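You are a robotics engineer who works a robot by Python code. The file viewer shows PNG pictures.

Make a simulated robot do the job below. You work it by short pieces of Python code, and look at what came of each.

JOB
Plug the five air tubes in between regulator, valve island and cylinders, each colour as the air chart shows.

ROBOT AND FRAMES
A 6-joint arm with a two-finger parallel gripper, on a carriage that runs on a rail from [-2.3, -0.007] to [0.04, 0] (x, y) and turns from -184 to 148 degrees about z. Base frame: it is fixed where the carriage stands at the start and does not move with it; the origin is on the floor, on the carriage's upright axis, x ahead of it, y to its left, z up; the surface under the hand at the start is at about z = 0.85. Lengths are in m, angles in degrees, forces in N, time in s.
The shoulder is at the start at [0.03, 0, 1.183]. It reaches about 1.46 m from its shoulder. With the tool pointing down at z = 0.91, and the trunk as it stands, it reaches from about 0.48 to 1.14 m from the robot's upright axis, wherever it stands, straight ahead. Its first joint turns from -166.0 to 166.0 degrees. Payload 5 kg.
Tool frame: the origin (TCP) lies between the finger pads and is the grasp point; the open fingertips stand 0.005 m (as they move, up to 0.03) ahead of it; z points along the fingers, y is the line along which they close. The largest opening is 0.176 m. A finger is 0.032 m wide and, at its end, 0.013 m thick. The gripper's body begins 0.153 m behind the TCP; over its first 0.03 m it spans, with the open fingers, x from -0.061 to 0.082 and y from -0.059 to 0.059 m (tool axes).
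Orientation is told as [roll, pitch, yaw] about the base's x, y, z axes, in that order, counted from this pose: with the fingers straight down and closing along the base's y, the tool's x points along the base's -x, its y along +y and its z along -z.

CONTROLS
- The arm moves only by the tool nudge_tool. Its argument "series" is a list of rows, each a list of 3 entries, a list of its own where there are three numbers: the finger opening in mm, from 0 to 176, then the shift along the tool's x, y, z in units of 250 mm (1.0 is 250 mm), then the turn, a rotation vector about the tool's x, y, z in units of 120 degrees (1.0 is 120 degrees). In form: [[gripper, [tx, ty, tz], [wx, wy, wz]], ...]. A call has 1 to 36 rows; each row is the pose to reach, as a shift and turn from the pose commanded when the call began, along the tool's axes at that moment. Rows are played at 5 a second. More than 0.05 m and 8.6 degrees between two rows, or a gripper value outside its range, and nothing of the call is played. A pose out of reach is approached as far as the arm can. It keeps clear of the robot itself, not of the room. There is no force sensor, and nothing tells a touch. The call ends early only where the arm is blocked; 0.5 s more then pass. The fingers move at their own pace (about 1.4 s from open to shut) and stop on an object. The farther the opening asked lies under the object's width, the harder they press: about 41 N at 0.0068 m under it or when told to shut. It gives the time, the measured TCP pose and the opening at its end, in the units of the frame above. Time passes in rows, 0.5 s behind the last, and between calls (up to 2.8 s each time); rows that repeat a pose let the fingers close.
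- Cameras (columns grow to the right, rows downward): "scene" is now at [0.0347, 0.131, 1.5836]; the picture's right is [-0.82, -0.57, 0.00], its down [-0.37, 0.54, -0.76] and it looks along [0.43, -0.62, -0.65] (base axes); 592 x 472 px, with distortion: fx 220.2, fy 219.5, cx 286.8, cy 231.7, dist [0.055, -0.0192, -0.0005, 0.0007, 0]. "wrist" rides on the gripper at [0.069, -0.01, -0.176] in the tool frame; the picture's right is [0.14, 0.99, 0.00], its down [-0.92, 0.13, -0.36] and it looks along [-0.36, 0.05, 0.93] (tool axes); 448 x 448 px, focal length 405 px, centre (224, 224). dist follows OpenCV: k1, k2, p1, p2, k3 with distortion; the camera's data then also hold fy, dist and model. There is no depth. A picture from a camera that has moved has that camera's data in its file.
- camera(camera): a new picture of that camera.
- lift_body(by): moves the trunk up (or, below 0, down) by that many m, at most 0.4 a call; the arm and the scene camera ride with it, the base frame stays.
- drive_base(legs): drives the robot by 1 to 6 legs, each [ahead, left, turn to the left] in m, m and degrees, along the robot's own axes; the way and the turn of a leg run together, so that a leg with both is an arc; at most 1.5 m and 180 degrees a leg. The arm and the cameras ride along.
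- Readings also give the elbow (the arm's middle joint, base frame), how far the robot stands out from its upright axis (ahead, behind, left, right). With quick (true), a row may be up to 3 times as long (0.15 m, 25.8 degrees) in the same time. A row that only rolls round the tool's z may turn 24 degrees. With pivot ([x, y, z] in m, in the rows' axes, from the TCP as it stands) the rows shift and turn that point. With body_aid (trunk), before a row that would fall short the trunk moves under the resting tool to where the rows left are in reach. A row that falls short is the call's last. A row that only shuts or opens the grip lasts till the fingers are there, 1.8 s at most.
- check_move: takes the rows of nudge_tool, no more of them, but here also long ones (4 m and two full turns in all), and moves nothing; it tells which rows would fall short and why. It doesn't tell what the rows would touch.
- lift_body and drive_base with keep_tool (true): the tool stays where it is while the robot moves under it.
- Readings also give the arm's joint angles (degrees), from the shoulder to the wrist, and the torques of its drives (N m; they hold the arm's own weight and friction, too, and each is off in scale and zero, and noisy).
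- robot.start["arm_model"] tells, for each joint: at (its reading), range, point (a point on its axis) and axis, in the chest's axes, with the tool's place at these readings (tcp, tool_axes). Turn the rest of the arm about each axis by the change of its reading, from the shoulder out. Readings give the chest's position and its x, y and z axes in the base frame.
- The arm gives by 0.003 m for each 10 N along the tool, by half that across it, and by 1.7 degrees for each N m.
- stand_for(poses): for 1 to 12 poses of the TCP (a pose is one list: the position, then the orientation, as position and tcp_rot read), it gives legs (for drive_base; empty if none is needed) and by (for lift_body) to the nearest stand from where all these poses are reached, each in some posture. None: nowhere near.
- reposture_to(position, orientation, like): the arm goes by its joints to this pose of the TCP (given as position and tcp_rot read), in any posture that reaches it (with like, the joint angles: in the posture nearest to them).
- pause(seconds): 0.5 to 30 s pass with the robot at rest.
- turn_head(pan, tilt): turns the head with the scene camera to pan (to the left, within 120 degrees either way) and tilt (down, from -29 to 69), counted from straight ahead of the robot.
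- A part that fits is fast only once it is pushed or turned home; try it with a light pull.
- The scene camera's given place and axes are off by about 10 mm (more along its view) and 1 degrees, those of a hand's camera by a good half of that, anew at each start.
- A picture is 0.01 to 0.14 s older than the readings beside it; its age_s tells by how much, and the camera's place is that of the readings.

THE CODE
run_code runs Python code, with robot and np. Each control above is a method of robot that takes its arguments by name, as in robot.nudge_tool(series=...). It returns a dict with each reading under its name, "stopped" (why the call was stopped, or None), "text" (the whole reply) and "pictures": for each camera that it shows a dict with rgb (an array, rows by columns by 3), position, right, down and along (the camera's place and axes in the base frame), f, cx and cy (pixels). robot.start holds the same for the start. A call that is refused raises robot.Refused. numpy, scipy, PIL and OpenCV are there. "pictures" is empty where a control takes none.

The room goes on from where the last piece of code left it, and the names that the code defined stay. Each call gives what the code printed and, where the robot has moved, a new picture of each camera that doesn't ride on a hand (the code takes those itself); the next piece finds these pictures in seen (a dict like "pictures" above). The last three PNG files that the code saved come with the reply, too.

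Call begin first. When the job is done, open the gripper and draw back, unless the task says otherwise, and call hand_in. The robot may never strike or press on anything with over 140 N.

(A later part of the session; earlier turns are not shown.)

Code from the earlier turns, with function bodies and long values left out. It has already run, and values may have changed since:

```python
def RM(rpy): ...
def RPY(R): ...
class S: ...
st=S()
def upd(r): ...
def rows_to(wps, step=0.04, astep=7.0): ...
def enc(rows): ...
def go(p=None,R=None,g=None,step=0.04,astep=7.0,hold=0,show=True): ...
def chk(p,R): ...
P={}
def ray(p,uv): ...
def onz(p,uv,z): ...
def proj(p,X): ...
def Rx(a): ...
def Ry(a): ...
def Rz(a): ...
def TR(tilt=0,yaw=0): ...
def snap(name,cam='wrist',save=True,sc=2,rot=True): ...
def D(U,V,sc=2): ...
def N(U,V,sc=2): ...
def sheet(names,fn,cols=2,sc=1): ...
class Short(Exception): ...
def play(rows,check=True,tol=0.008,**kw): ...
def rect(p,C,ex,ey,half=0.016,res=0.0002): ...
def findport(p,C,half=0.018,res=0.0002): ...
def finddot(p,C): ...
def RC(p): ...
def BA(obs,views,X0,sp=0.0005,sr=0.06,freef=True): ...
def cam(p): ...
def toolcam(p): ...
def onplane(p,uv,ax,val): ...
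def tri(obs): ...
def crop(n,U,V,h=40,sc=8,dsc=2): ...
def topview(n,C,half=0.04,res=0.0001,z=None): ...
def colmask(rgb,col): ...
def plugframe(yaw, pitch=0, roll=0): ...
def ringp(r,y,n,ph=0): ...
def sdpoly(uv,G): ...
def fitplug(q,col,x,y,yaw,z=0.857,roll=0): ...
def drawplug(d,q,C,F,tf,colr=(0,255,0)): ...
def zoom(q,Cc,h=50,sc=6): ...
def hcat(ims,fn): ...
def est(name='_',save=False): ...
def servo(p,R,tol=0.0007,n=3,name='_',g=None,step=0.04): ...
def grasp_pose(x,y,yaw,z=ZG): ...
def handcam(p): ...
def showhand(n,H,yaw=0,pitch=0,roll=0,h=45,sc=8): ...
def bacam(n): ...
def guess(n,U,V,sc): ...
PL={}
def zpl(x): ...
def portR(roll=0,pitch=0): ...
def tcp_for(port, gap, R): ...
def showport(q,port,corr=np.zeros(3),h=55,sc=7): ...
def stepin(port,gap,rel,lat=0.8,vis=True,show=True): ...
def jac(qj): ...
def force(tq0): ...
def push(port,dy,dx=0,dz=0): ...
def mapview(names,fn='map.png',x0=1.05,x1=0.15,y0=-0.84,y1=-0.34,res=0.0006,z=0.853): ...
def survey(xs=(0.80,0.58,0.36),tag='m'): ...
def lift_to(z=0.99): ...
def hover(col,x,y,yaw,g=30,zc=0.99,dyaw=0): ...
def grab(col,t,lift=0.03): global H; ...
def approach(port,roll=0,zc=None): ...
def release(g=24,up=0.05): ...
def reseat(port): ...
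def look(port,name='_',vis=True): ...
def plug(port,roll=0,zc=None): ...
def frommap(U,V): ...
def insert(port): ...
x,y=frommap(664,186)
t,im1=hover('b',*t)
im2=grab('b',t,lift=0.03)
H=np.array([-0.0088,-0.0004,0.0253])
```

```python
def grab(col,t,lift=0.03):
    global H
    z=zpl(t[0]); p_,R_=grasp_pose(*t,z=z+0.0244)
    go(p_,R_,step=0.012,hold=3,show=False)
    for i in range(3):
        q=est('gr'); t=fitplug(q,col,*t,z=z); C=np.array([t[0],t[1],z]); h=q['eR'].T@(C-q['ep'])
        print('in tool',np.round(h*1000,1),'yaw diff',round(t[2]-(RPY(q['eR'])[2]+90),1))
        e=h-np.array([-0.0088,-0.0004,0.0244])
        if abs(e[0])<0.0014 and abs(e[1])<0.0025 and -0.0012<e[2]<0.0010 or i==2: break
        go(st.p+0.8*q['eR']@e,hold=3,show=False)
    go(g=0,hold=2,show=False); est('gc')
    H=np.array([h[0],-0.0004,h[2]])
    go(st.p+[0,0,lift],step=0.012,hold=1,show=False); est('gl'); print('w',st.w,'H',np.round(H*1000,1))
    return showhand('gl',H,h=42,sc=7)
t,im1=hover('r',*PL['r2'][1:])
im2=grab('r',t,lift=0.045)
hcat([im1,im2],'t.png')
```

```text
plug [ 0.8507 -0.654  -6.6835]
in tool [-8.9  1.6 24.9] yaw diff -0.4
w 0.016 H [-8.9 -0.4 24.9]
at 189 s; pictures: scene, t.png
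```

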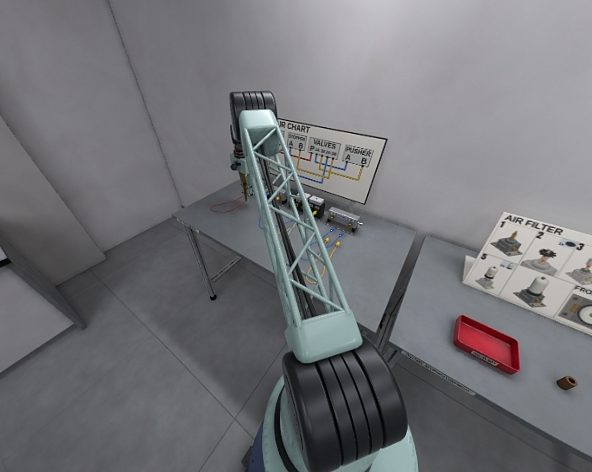

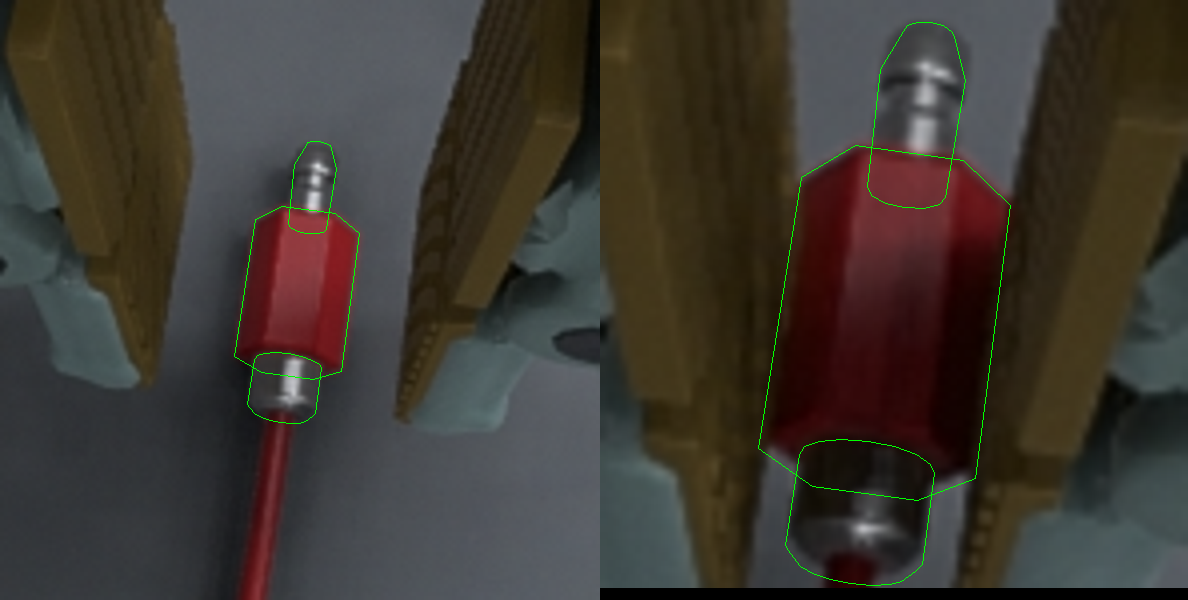

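```python
if plug('P',zc=0.965): survey((0.75,0.45))
```

```text
tip-hole mm [-1.6 20.7 -0.6] vis corr [ 0.6 -0.2  0.1] 0.94 axis [-0.009  1.     0.002]
  tip-hole mm [-0.9  8.4 -2. ] vis corr [ 0.2  0.1 -0. ] 0.95 axis [-0.009  1.     0.006]
  tip-hole mm [0.3 5.2 0.4] vis corr [-0.8 -0.  -0. ] 0.94 axis [-0.008  1.     0.004]
  push 0.007207546665240814 tip [ 1.1 -1.9 -0.9] lag [-1.  -1.2 -2.3] F [-0.  -0.2  0.1] w 0.016
  push 0.003 tip [-0.  -3.4  0.5] lag [-2.   0.2 -0.9] F [ 2.1 -1.4  1.7] w 0.016
  push 0.003 tip [ 0.4 -5.6 -0.6] lag [-1.4  1.  -1.9] F [ 3.8 -4.6  0.2] w 0.016
  push 0.003 tip [ 0.1 -7.3 -0.8] lag [-1.8  2.2 -2. ] F [ 3.9 -5.8 -0.5] w 0.016
  push 0.003 tip [ 0.6 -9.  -0.8] lag [-1.3  3.5 -1.9] F [  4.  -10.   -1.6] w 0.016
  push 0.003 tip [ -0.2 -12.5  -0.3] lag [-2.1  2.9 -1.4] F [ 3.8 -9.9 -1. ] w 0.016
  push 0.003 tip [  0.1 -14.2  -0.3] lag [-1.8  4.2 -1.3] F [  3.5 -12.6   0.2] w 0.016
  push 0.003 tip [  0.1 -13.8  -0.5] lag [-1.7  7.4 -1.3] F [  6.4 -20.8  -0.8] w 0.016
  push -0.006305624258381245 tip [ -0.  -14.   -0.7] lag [-2.   1.3 -2. ] F [ 2.1 -6.9 -0. ] w 0.016
  push -0.002 tip [  0.3 -13.9  -0.5] lag [-1.7 -0.5 -1.9] F [ 1.  -0.6  0.6] w 0.016
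  push -0.002 tip [  0.6 -14.   -0.6] lag [-1.5 -2.6 -2.2] F [0.6 4.1 3.4] w 0.016
  push -0.002 tip [ -0.  -13.1  -0.9] lag [-2.  -3.5 -2.6] F [-0.4 10.   3.6] w 0.016
  push 0.003 tip [  1.  -13.4  -0.7] lag [-0.9 -1.  -2.2] F [2.4 1.4 2.6] w 0.016
latched True
  push 0.002 tip [ -0.  -12.9  -1.2] lag [-1.8  1.4 -2.1] F [ 4.4 -5.9 -0.3] w 0.016
at 211 s; pictures: scene, ins.png, map.png
```

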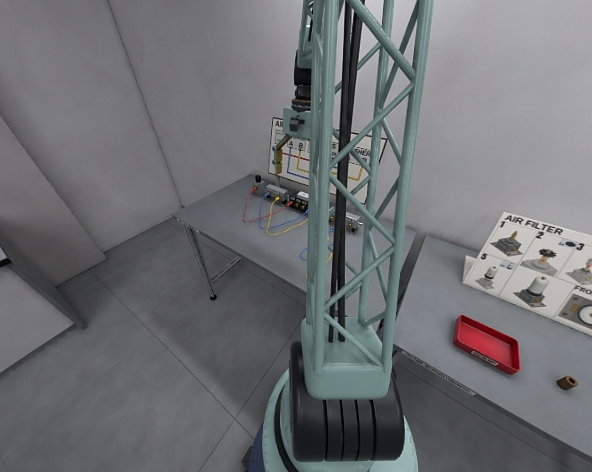

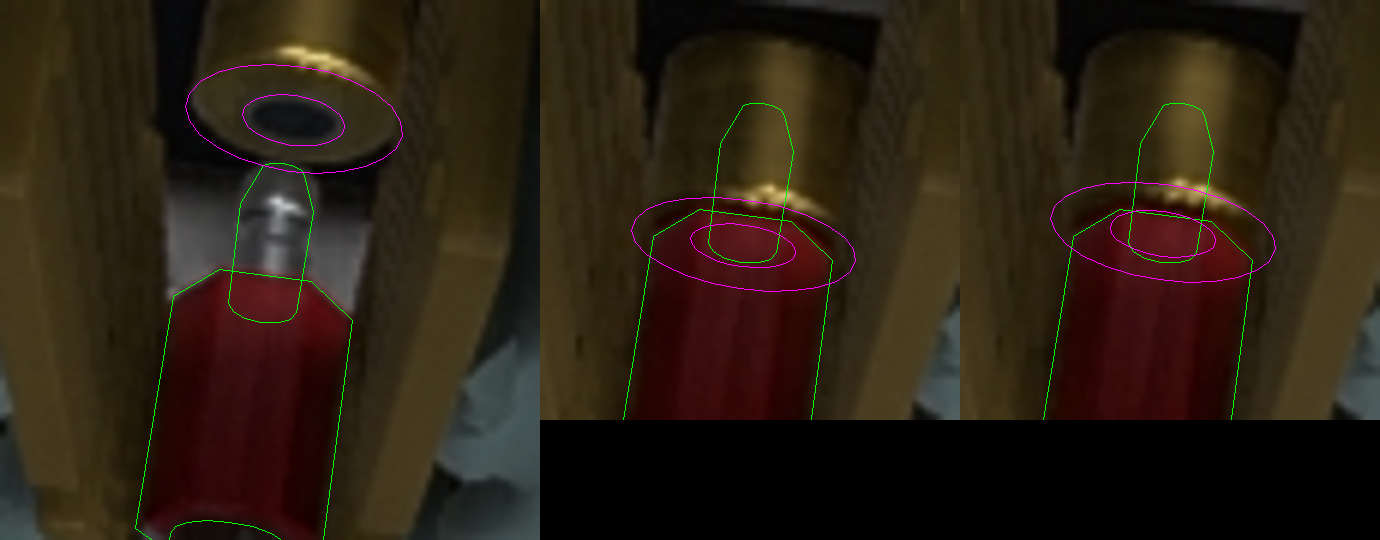

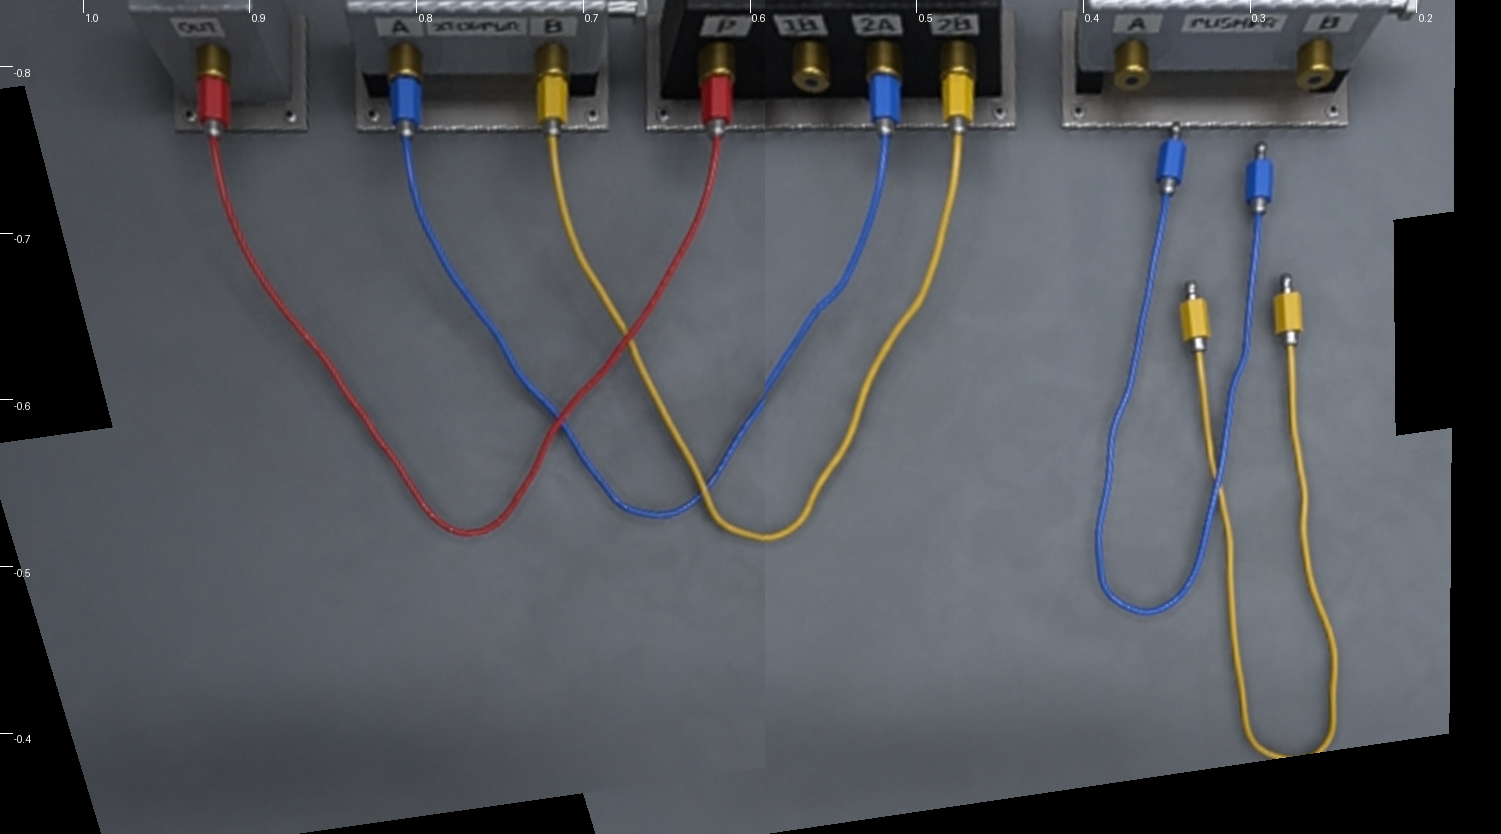

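```python
t,im1=hover('b',*PL['bR1'][1:],g=28)
im1.save('t.png')
```

```text
plug [ 0.3481 -0.7389 -8.5971]
at 214 s; pictures: scene, t.png
```

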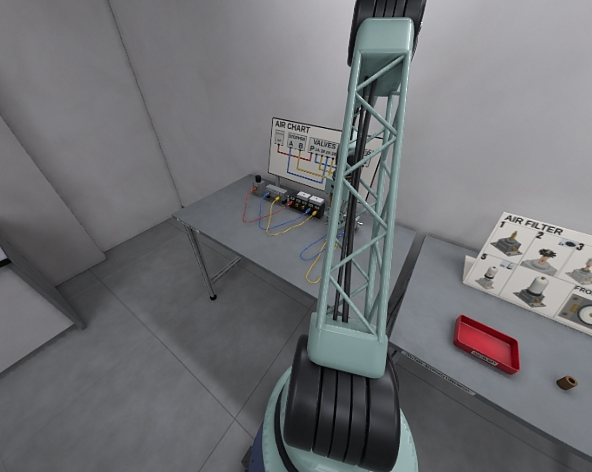

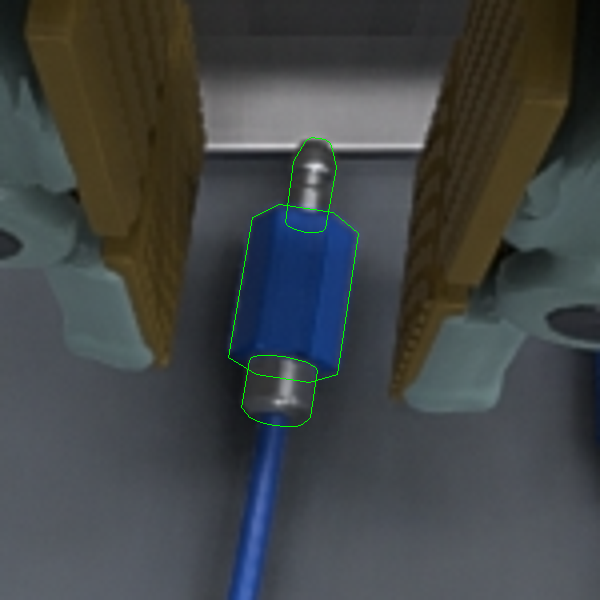

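```python
im2=grab('b',t,lift=0.018)
go(st.p+[0,0.028,0.025],step=0.012,hold=1,show=False); est('gl2')
hcat([im2,showhand('gl2',H,h=42,sc=7)],'t.png')
```

```text
in tool [-7.3 -1.3 21.6] yaw diff -0.4
in tool [-8.1 -0.6 24.2] yaw diff -0.2
w 0.0161 H [-8.1 -0.4 24.2]
at 219 s; pictures: scene, t.png
```

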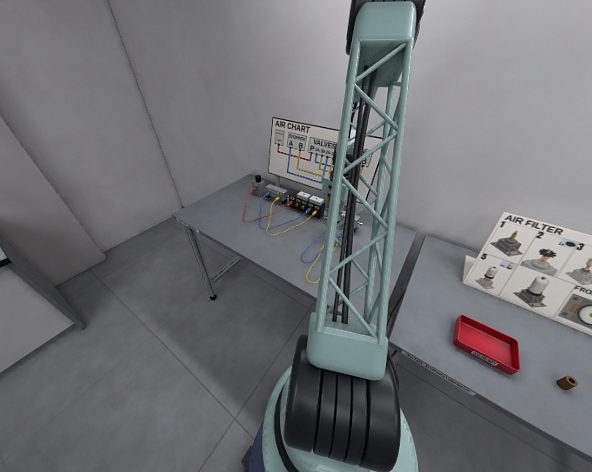

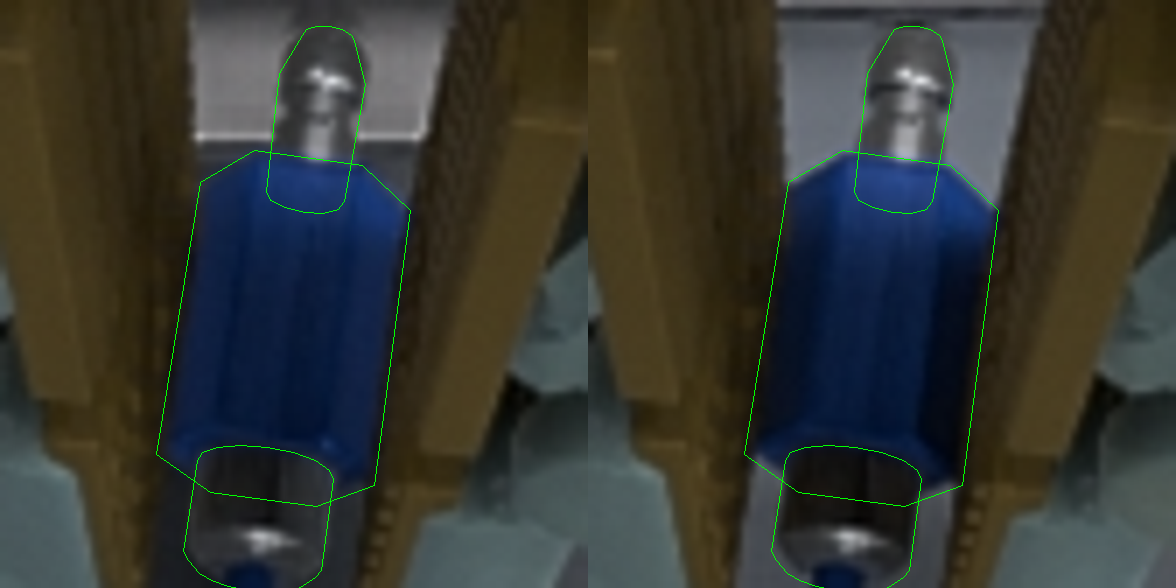

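```python
if plug('1A',zc=0.975): survey((0.55,0.35))
```

```text
tip-hole mm [-0.9 22.4 -2. ] vis corr [-0.2 -0.  -0. ] 0.95 axis [-0.004  1.     0.002]
  tip-hole mm [-0.6  8.7 -0.2] vis corr [-0.2 -0.2  0.1] 0.95 axis [-0.004  1.     0.002]
  tip-hole mm [-0.7  5.1 -0.1] vis corr [ 0.2 -0.1  0.1] 0.94 axis [-0.003  1.     0.004]
  push 0.007146288869758653 tip [ 0.6 -1.8  0.6] lag [-0.7  0.9 -0.5] F [-0.1 -0.1 -0.1] w 0.0161
  push 0.003 tip [ 0.  -4.8 -0.2] lag [-1.1  0.9 -1.4] F [ 1.8 -3.  -1.5] w 0.0161
  push 0.003 tip [-0.1 -6.5  0.1] lag [-1.3  2.1 -1.1] F [ 1.4 -3.8 -2. ] w 0.0161
  push 0.003 tip [-0.2 -7.8  0.3] lag [-1.4  3.8 -0.7] F [ 1.7 -7.5 -2.3] w 0.0161
  push 0.003 tip [ 0.2 -9.9 -0.2] lag [-0.8  4.4 -0.9] F [  2.6 -12.9   0. ] w 0.0161
  push 0.003 tip [  0.5 -13.9   0.8] lag [-0.7  3.5 -0.2] F [ 1.7 -9.9 -2.1] w 0.0161
  push 0.003 tip [  0.1 -13.6   0.4] lag [-1.1  6.8 -0.4] F [  1.6 -17.   -3.3] w 0.0161
  push 0.002 tip [  0.2 -13.8   0.8] lag [-0.9  8.5  0.1] F [  3.8 -23.3  -4.8] w 0.0161
  push -0.007053917576180388 tip [  0.7 -14.    0.7] lag [-0.5  1.6 -0.5] F [ 0.1 -5.  -0.8] w 0.0161
  push -0.002 tip [  0.2 -13.8   1.7] lag [-1.  -0.1  0.4] F [ 0.6 -0.3 -0.4] w 0.0161
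  push -0.002 tip [ -0.2 -13.7   1.3] lag [-1.4 -1.9 -0. ] F [-1.2  6.  -0.8] w 0.0161
  push 0.002150187431901274 tip [ -0.1 -13.2   0.8] lag [-1.2  0.5 -0.3] F [0.9 0.7 0.6] w 0.0161
latched True
  push 0.002 tip [ -0.  -13.9   0.2] lag [-1.2  1.8 -0.8] F [ 2.2 -5.5 -3. ] w 0.0161
at 240 s; pictures: scene, ins.png, map.png
```

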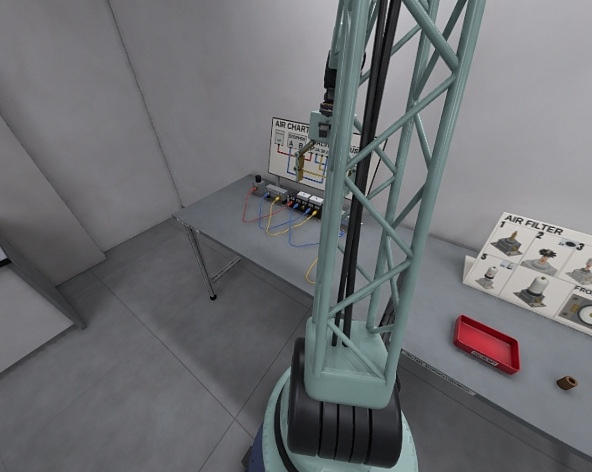

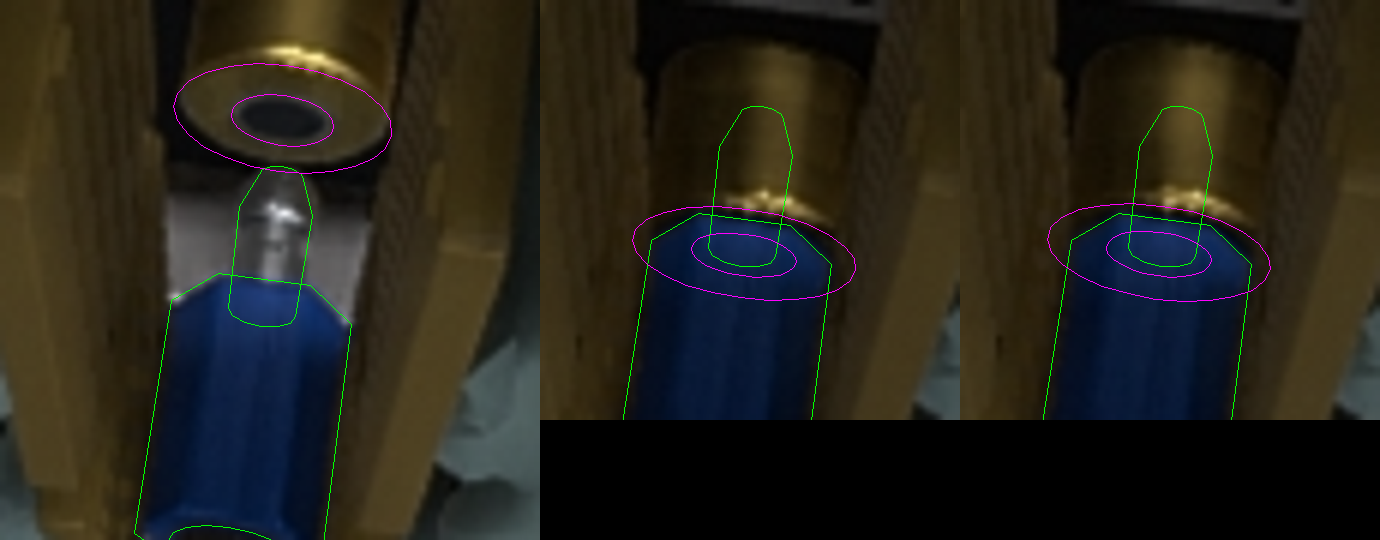

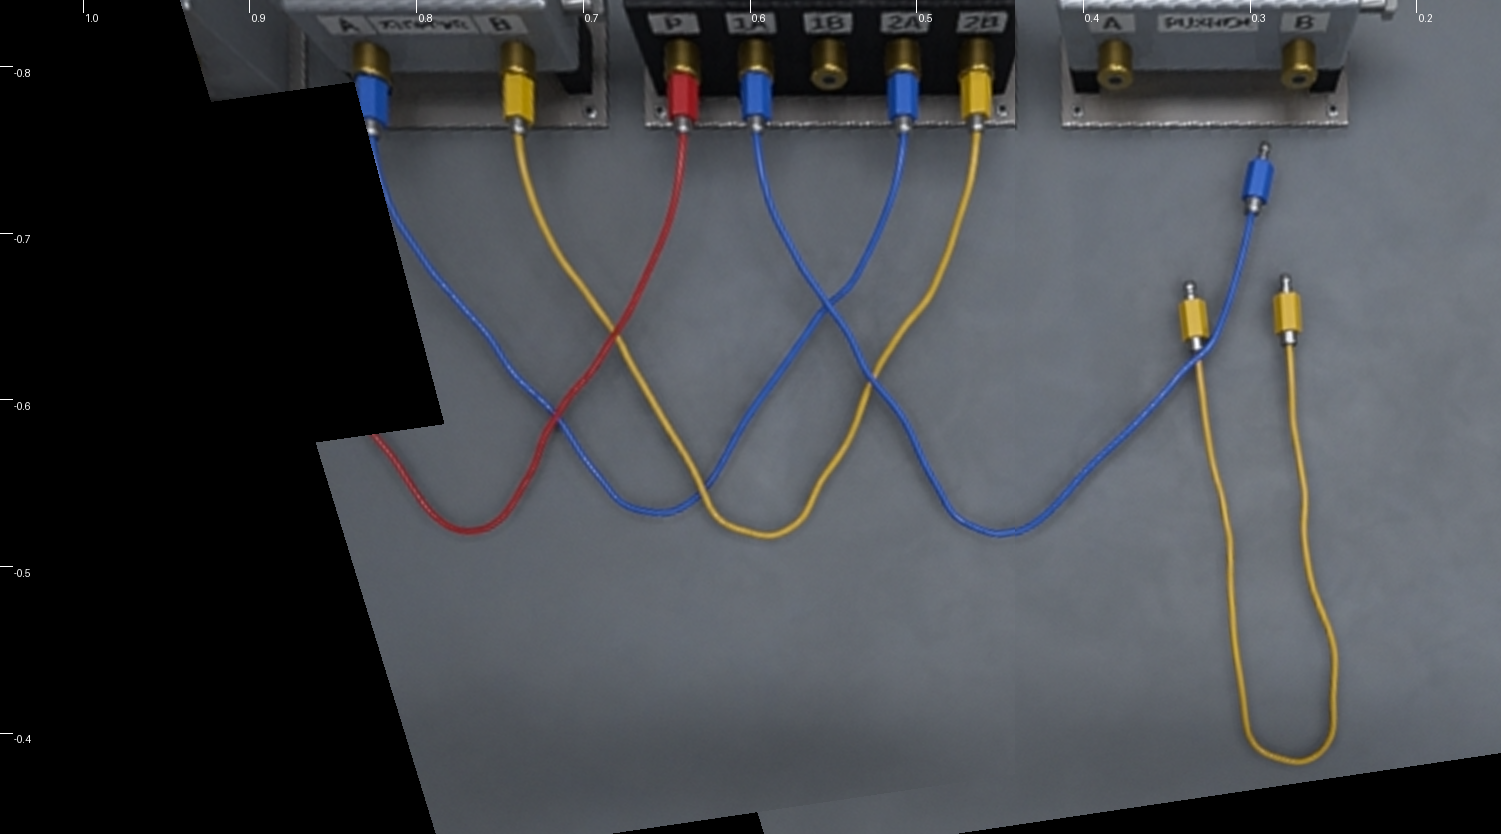

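```python
x,y=frommap(1258,181); t=fitplug(cam(P['m0.35']),'b',x,y,-8,z=zpl(x)); print(t)
t,im1=hover('b',*t,g=28)
im2=grab('b',t,lift=0.02)
go(st.p+[0,0.015,0.045],step=0.012,hold=1,show=False); est('gl2',save=True)
hcat([im1,im2],'t.png')
```

```text
(np.float64(0.2959543275382345), np.float64(-0.7280280249261748), np.float64(-11.819873699558686))
plug [  0.296   -0.7275 -11.413 ]
in tool [-7.1 -1.2 21.5] yaw diff -0.3
in tool [-8.2 -1.2 22.8] yaw diff -0.6
in tool [-9.2  0.2 24.9] yaw diff -0.4
w 0.0001 H [-9.2 -0.4 24.9]
at 250 s; pictures: scene, gl2.png, t.png
```

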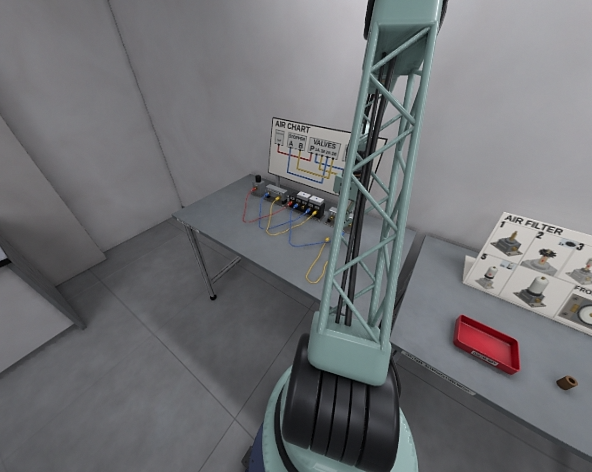

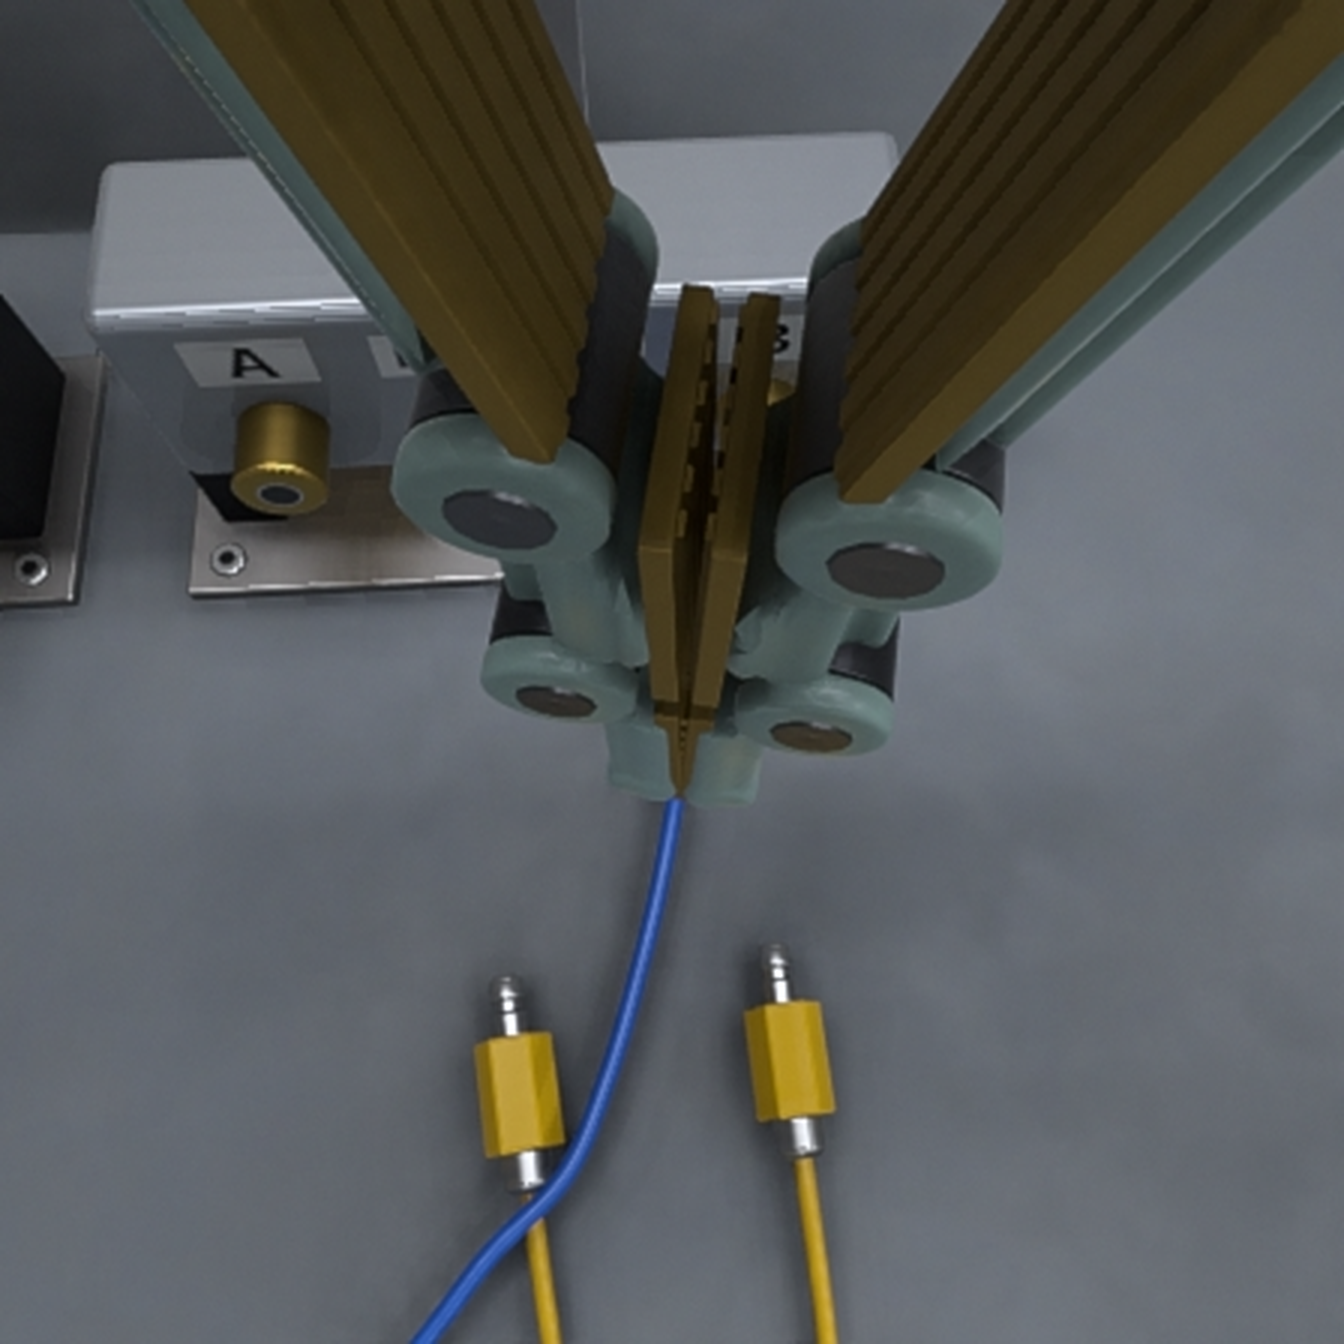

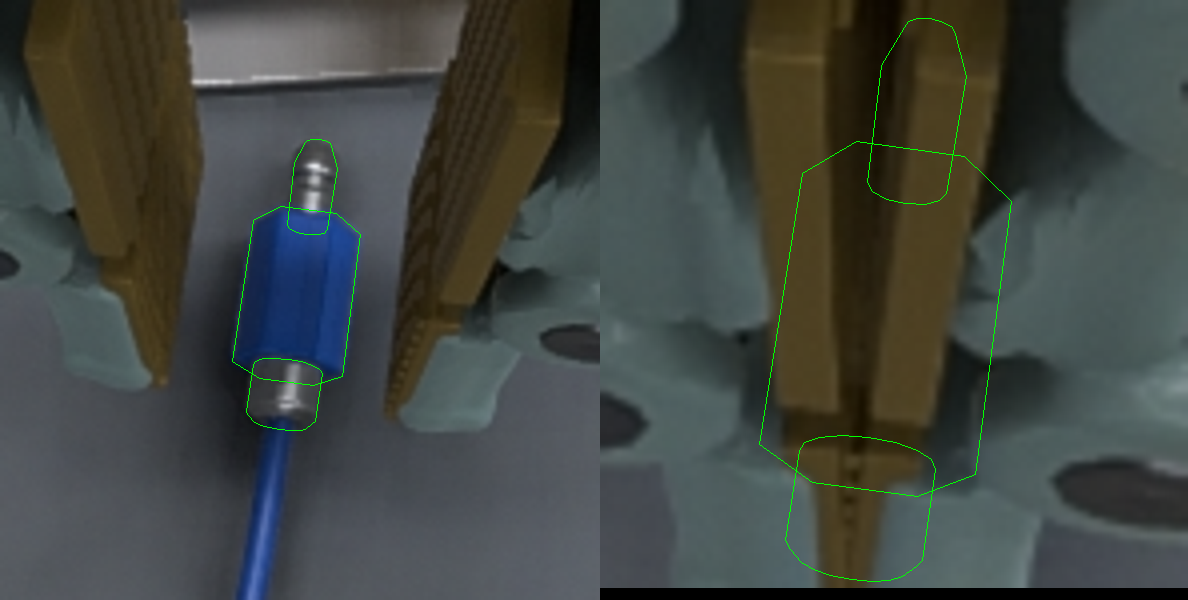

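```python
for n in ('gr','gc','gl'): print(n,P[n]['ep'],P[n]['tp'],P[n]['w'])
ims=[showhand(n,H,h=60,sc=4) for n in ('gr','gc')]
go(g=30,hold=3); q=est('ck')
t=fitplug(q,'b',*t,z=zpl(t[0])); print(t)
C=np.array([t[0],t[1],zpl(t[0])]); im,d,tf=zoom(q,C,60,4); drawplug(d,q,C,plugframe(t[2]),tf); ims.append(im)
hcat(ims,'t.png')
# fingertip from the closed-finger picture
tq_=toolcam(P['gl2']); 
for x in (0.016,0.015,0.014): print(x,np.round(onplane(tq_,D(681,797,3),0,x)*1000,1))
```

```text
gr [ 0.2968633  -0.71806123  0.88337059] [ 0.2962 -0.7175  0.8838] 0.0279
gc [ 0.29805673 -0.71916246  0.88658814] [ 0.2978 -0.7191  0.8867] 0.0117
gl [ 0.29561492 -0.71936701  0.90246877] [ 0.2952 -0.7188  0.903 ] 0.0001
t 251.2 pos [0.2974, -0.7042, 0.949] rot [0.1, 0.2, -101.1] w 0.0301 err mm [ 0.1 -1.4 -2.4]
(np.float64(0.2941290532051444), np.float64(-0.7275284810805528), np.float64(-11.531648372732464))
0.016 [16.  -0.7 21.7]
0.015 [15.  -0.6 25.4]
0.014 [14.  -0.5 29.1]
at 251 s; pictures: scene, t.png
```

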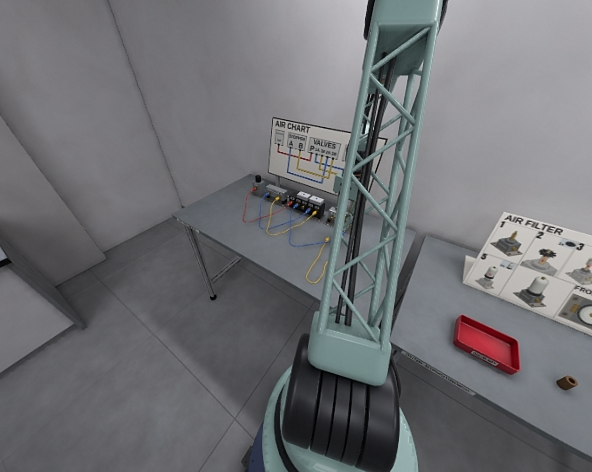

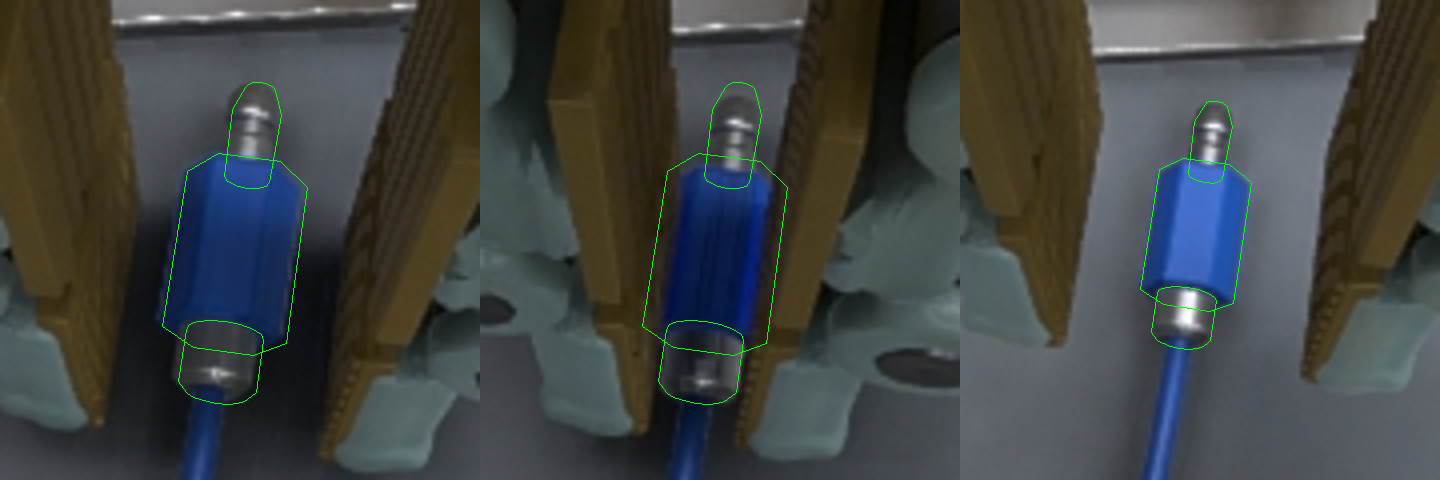

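```python
def grab(col,t,lift=0.03,hz=0.0218):
    global H
    z=zpl(t[0]); p_,R_=grasp_pose(*t,z=z+hz+0.0015)
    go(p_,R_,step=0.012,hold=3,show=False)
    for i in range(4):
        q=est('gr'); t=fitplug(q,col,*t,z=z); C=np.array([t[0],t[1],z]); h=q['eR'].T@(C-q['ep'])
        print('in tool',np.round(h*1000,1),'yaw diff',round(t[2]-(RPY(q['eR'])[2]+90),1),st.last['joint torques'])
        e=h-np.array([-0.0086,-0.0004,hz])
        if abs(e[0])<0.0016 and abs(e[1])<0.0025 and -0.0016<e[2]<0.0010 or i==3: break
        go(st.p+0.7*q['eR']@e,hold=3,show=False)
    go(g=0,hold=2,show=False); q2=est('gc'); print('closed w',st.w,'moved',np.round((q2['ep']-q['ep'])*1000,1))
    H=np.array([h[0],-0.0004,h[2]])
    go(st.p+[0,0,lift],step=0.012,hold=1,show=False); est('gl'); print('w',st.w,'H',np.round(H*1000,1))
    return showhand('gl',H,h=45,sc=7)
p_,R_=grasp_pose(*t,z=0.912); go(p_,R_,g=30,step=0.015,hold=1,show=False)
im2=grab('b',t,lift=0.02); im2.save('t.png')
```

```text
in tool [-5.1  0.3 22.2] yaw diff -0.3 [-2.78, -64.94, 0.74, -17.45, 0.8, -0.21, -0.78]
in tool [-8.  -0.3 21.2] yaw diff -0.7 [-2.79, -63.7, 0.81, -17.74, 0.98, -0.14, -0.87]
closed w 0.0159 moved [ 0.4  0.8 -0.3]
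w 0.0159 H [-8.  -0.4 21.2]
at 257 s; pictures: scene, t.png
```

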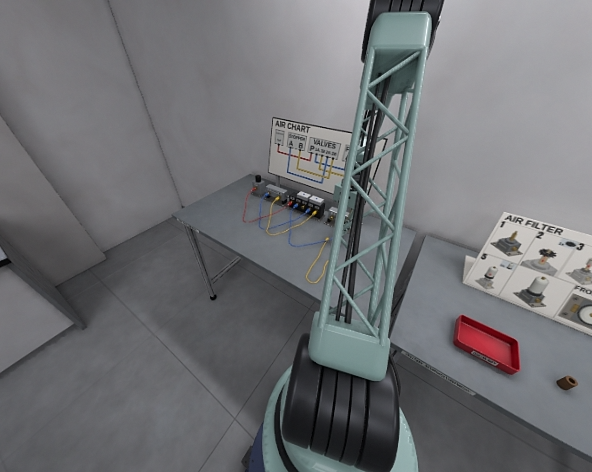

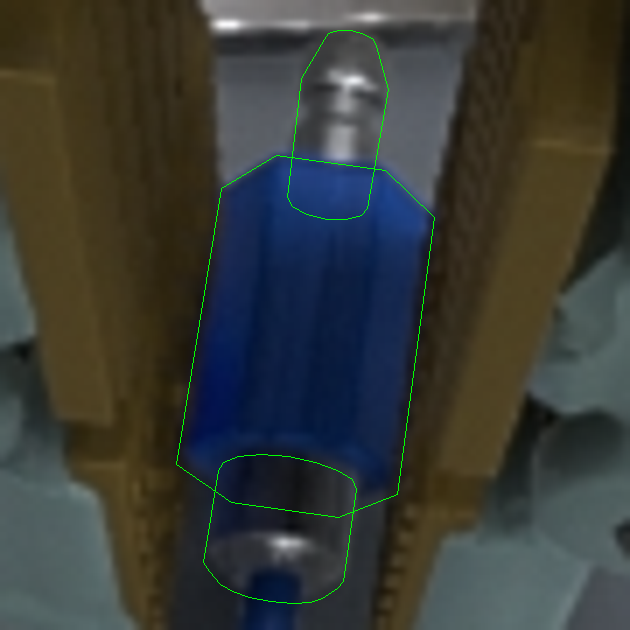

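```python
H=np.array([-0.0083,-0.0004,0.0212])
go(st.p+[0,0.012,0.03],step=0.012,show=False)
if plug('PA',zc=0.96): survey((0.55,0.35))
```

```text
tip-hole mm [ 0.2 20.6 -2.1] vis corr [ 1.1 -1.1  0.7] 0.95 axis [-0.008  1.     0.003]
  tip-hole mm [-1.   8.7 -0.4] vis corr [ 0.1 -0.8  0.4] 0.95 axis [-0.007  1.     0.005]
  tip-hole mm [-0.2  4.6 -0.5] vis corr [ 0.7 -0.8  0.5] 0.95 axis [-0.007  1.     0.008]
  push 0.006587209578139961 tip [ 0.6 -3.2 -1.7] lag [-0.1 -2.8 -3. ] F [ 0.5 -0.5 -0.9] w 0.0159
  push 0.003 tip [-0.3 -4.3 -0.6] lag [-0.9 -1.  -1.8] F [ 1.1 -3.6 -2.6] w 0.0159
  push 0.003 tip [-0.7 -6.4 -0.6] lag [-1.5 -0.1 -1.9] F [ 0.5 -3.1 -1.8] w 0.0159
  push 0.003 tip [ 0.3 -8.6 -0.6] lag [-0.5  0.6 -1.7] F [ 0.8 -8.2 -3.5] w 0.0159
  push 0.003 tip [-0.1 -9.8 -1.3] lag [-1.   2.4 -2.3] F [ -0.2 -12.2  -4. ] w 0.0159
  push 0.003 tip [ -0.7 -13.5  -1.3] lag [-1.5  1.8 -2.4] F [ -0.4 -10.3  -2.9] w 0.0159
  push 0.003 tip [ -0.8 -13.3  -1.3] lag [-1.5  4.9 -2.2] F [  0.9 -17.6  -4.2] w 0.0159
  push -0.005328076221192743 tip [ -0.7 -13.2  -1.3] lag [-1.5 -0.2 -2.5] F [-0.8 -1.5  1.3] w 0.0159
  push -0.002 tip [ -0.5 -13.6  -0.7] lag [-1.3 -2.4 -2.3] F [-0.9  4.9 -0.7] w 0.0159
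  push -0.002 tip [ -0.7 -12.8  -0.4] lag [-1.6 -3.6 -1.9] F [-1.2  9.6  2.5] w 0.0159
  push 0.003 tip [ -0.6 -12.7  -0.1] lag [-1.4 -0.7 -1.4] F [ 0.1 -0.1  0.2] w 0.0159
latched True
  push 0.002 tip [ -0.4 -13.1   0.1] lag [-1.2  0.9 -1.1] F [-0.2 -4.  -0.5] w 0.0159
at 276 s; pictures: scene, ins.png, map.png
```

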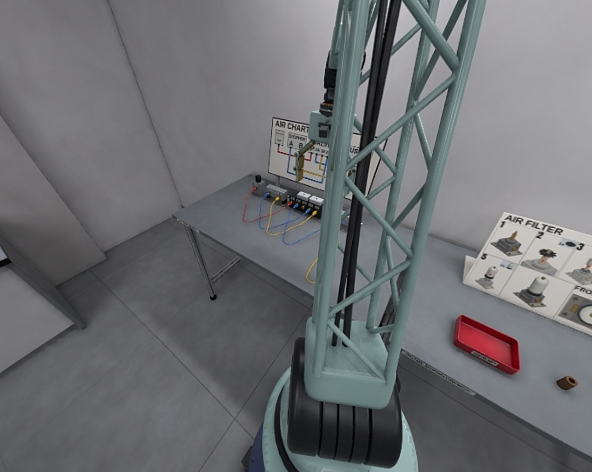

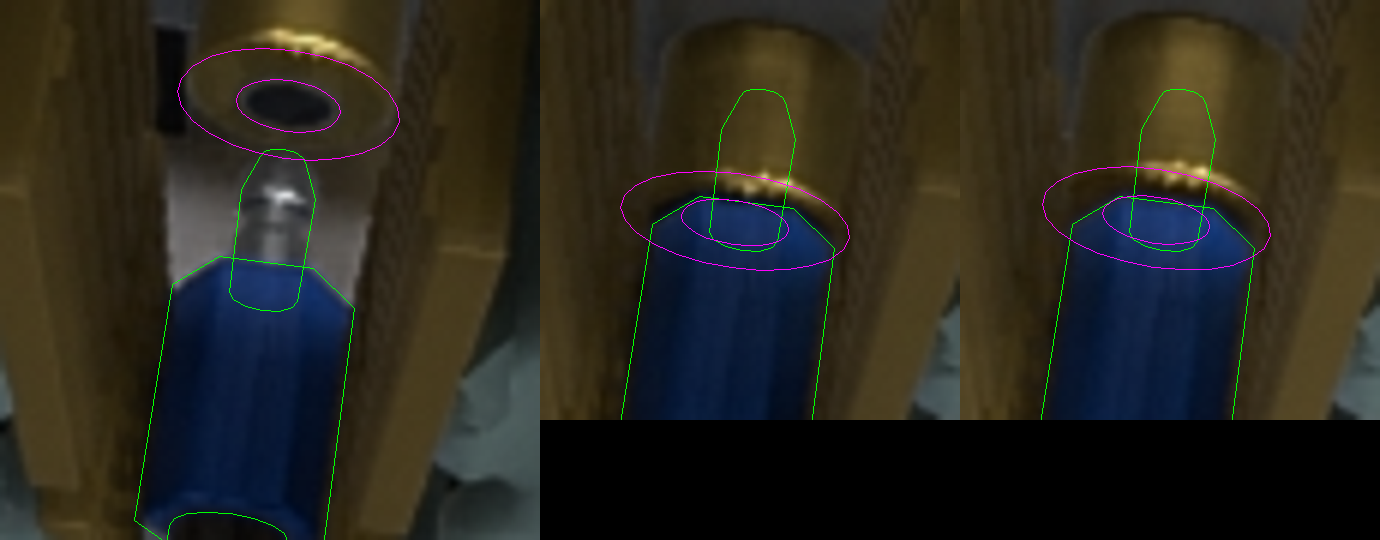

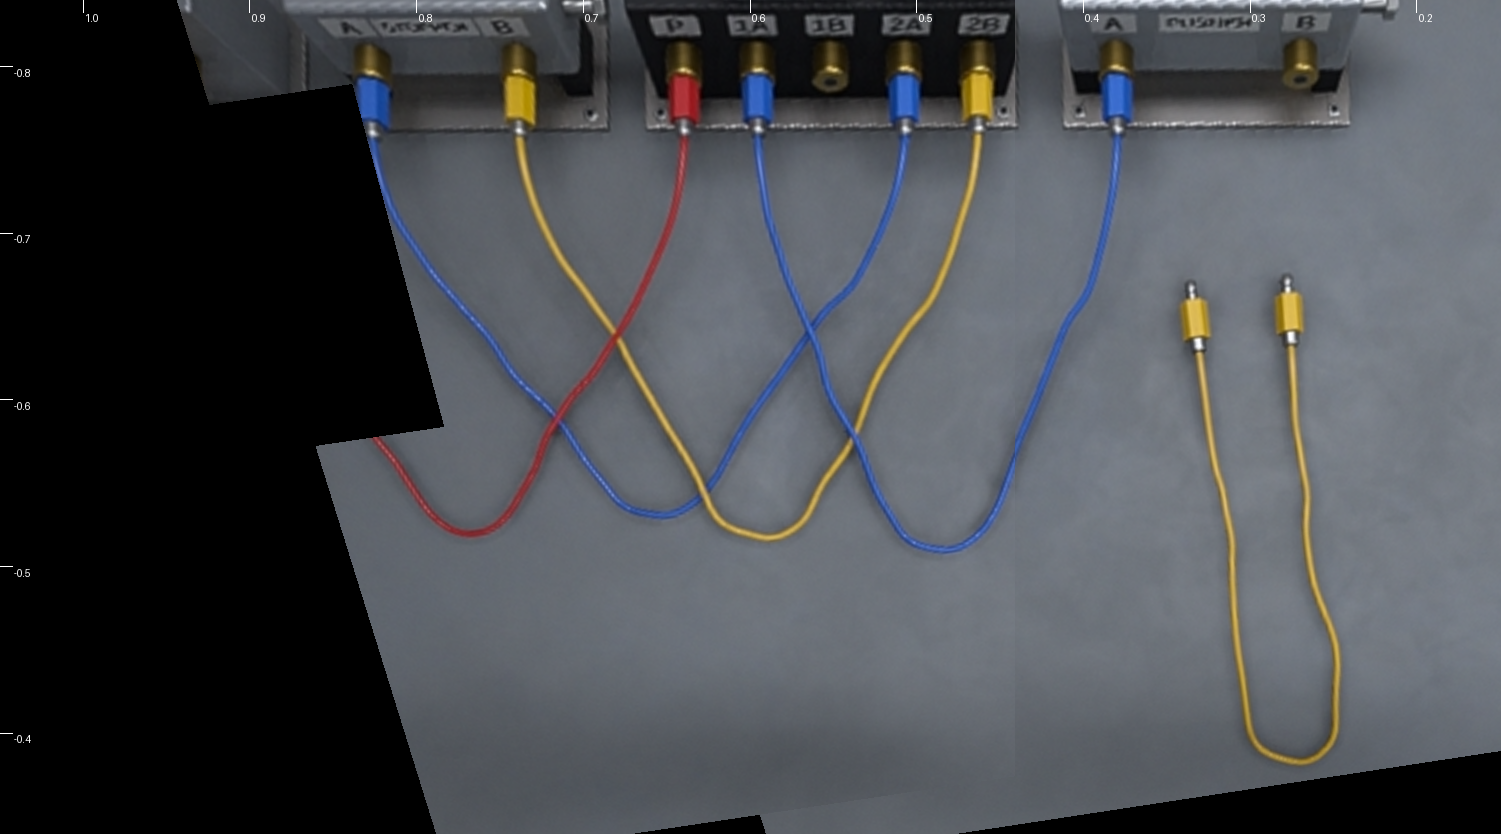

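```python
t,im1=hover('y',*PL['yR2'][1:],g=30)
im2=grab('y',t,lift=0.045)
hcat([im1,im2],'t.png')
```

```text
plug [ 0.2788 -0.6496  3.4067]
in tool [-6.2 -0.3 20.6] yaw diff -0.2 [-2.37, -58.59, 0.89, -14.85, 0.84, -0.22, -0.71]
in tool [-8.  -0.6 21.8] yaw diff 0.1 [-2.16, -59.62, 1.0, -15.18, 0.89, -0.05, -0.78]
closed w 0.016 moved [ 0.1 -0.  -0. ]
w 0.016 H [-8.  -0.4 21.8]
at 284 s; pictures: scene, t.png
```

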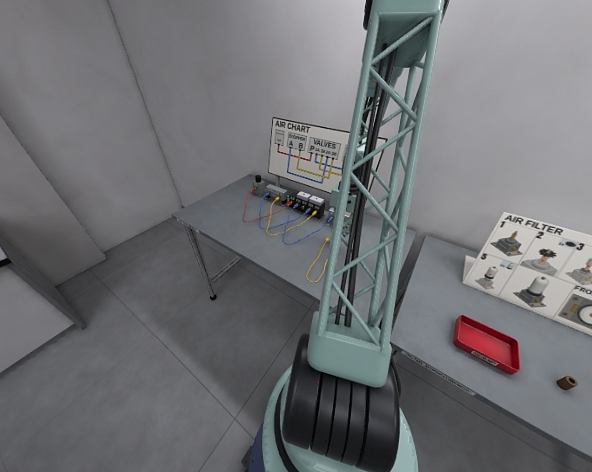

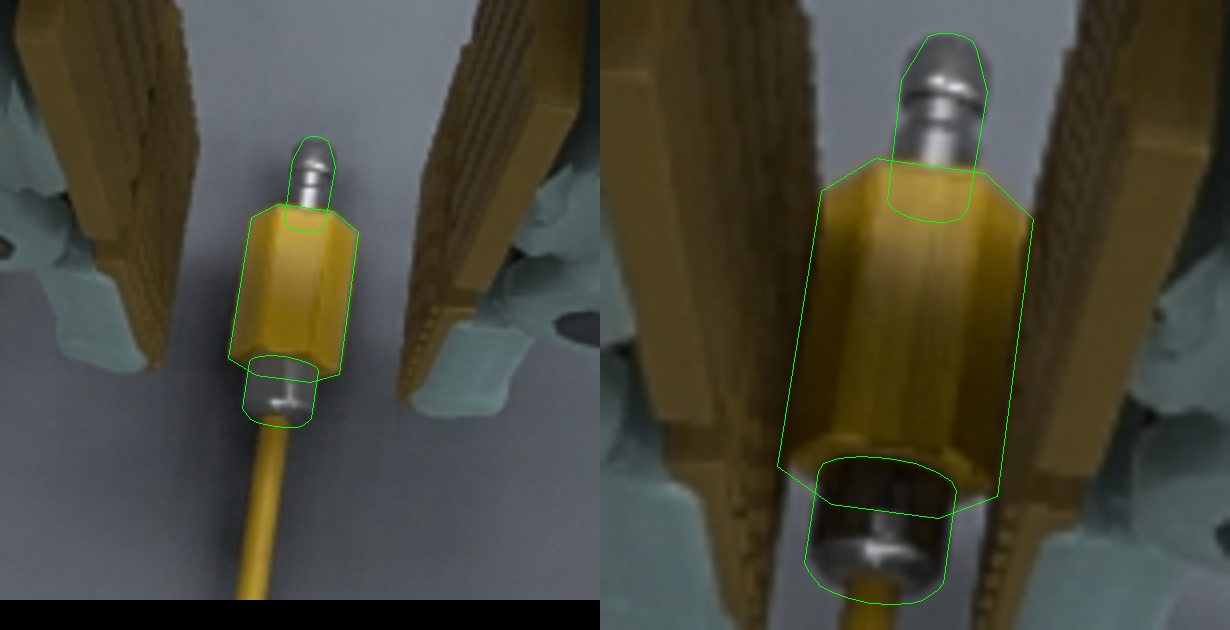

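```python
if plug('PB'): survey((0.35,))
```

```text
tip-hole mm [-0.3 20.3 -2.5] vis corr [ 0.2 -0.7  0.5] 0.94 axis [-0.007  1.     0.   ]
  tip-hole mm [-0.   9.2 -1.2] vis corr [ 0.8 -0.2  0.2] 0.94 axis [-0.007  1.     0.006]
  tip-hole mm [-0.   4.5 -0. ] vis corr [ 0.6 -0.7  0.4] 0.95 axis [-0.006  1.     0.002]
  push 0.006540845506873836 tip [-0.8 -0.8 -0.5] lag [-1.2 -0.3 -2.7] F [-0.2 -0.   0.9] w 0.016
  push 0.003 tip [ 0.1 -4.2 -0.6] lag [-0.3 -0.8 -2.6] F [ 0.1 -3.4  1.6] w 0.016
  push 0.003 tip [-0.  -7.2  0.3] lag [-0.5 -0.7 -1.9] F [ 1.1 -3.4  0.4] w 0.016
  push 0.003 tip [-0.5 -8.5 -0.8] lag [-0.9  0.9 -2.9] F [ 1.2 -5.7  0.9] w 0.016
  push 0.003 tip [-0.4 -8.8  0. ] lag [-1.   3.5 -1.9] F [ -0.2 -10.4  -0.2] w 0.016
  push 0.003 tip [ -0.3 -12.1  -0.2] lag [-0.9  3.3 -2.1] F [ -1.6 -10.    1.4] w 0.016
  push 0.003 tip [ -0.7 -14.5  -0.4] lag [-1.2  3.8 -2.3] F [  0.  -17.1  -2.6] w 0.016
  push -0.00517588461699996 tip [ -0.7 -13.9  -0.6] lag [-1.2 -0.6 -2.8] F [ 0.1 -1.3  1.8] w 0.016
  push -0.002 tip [ -0.7 -13.6  -1.2] lag [-1.1 -2.1 -3.6] F [1.1 3.8 2.5] w 0.016
  push -0.002 tip [ -0.6 -13.6  -1.1] lag [-1.  -4.1 -3.5] F [2.  7.7 5.4] w 0.016
  push 0.002754945759043792 tip [ -0.7 -14.2  -0.3] lag [-1.  -2.  -2.6] F [2.8 0.8 1.5] w 0.016
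latched True
  push 0.002 tip [ -0.7 -14.6   0.2] lag [-1.1 -0.7 -1.6] F [ 1.1 -6.6  0.4] w 0.016
at 299 s; pictures: scene, ins.png, map.png
```

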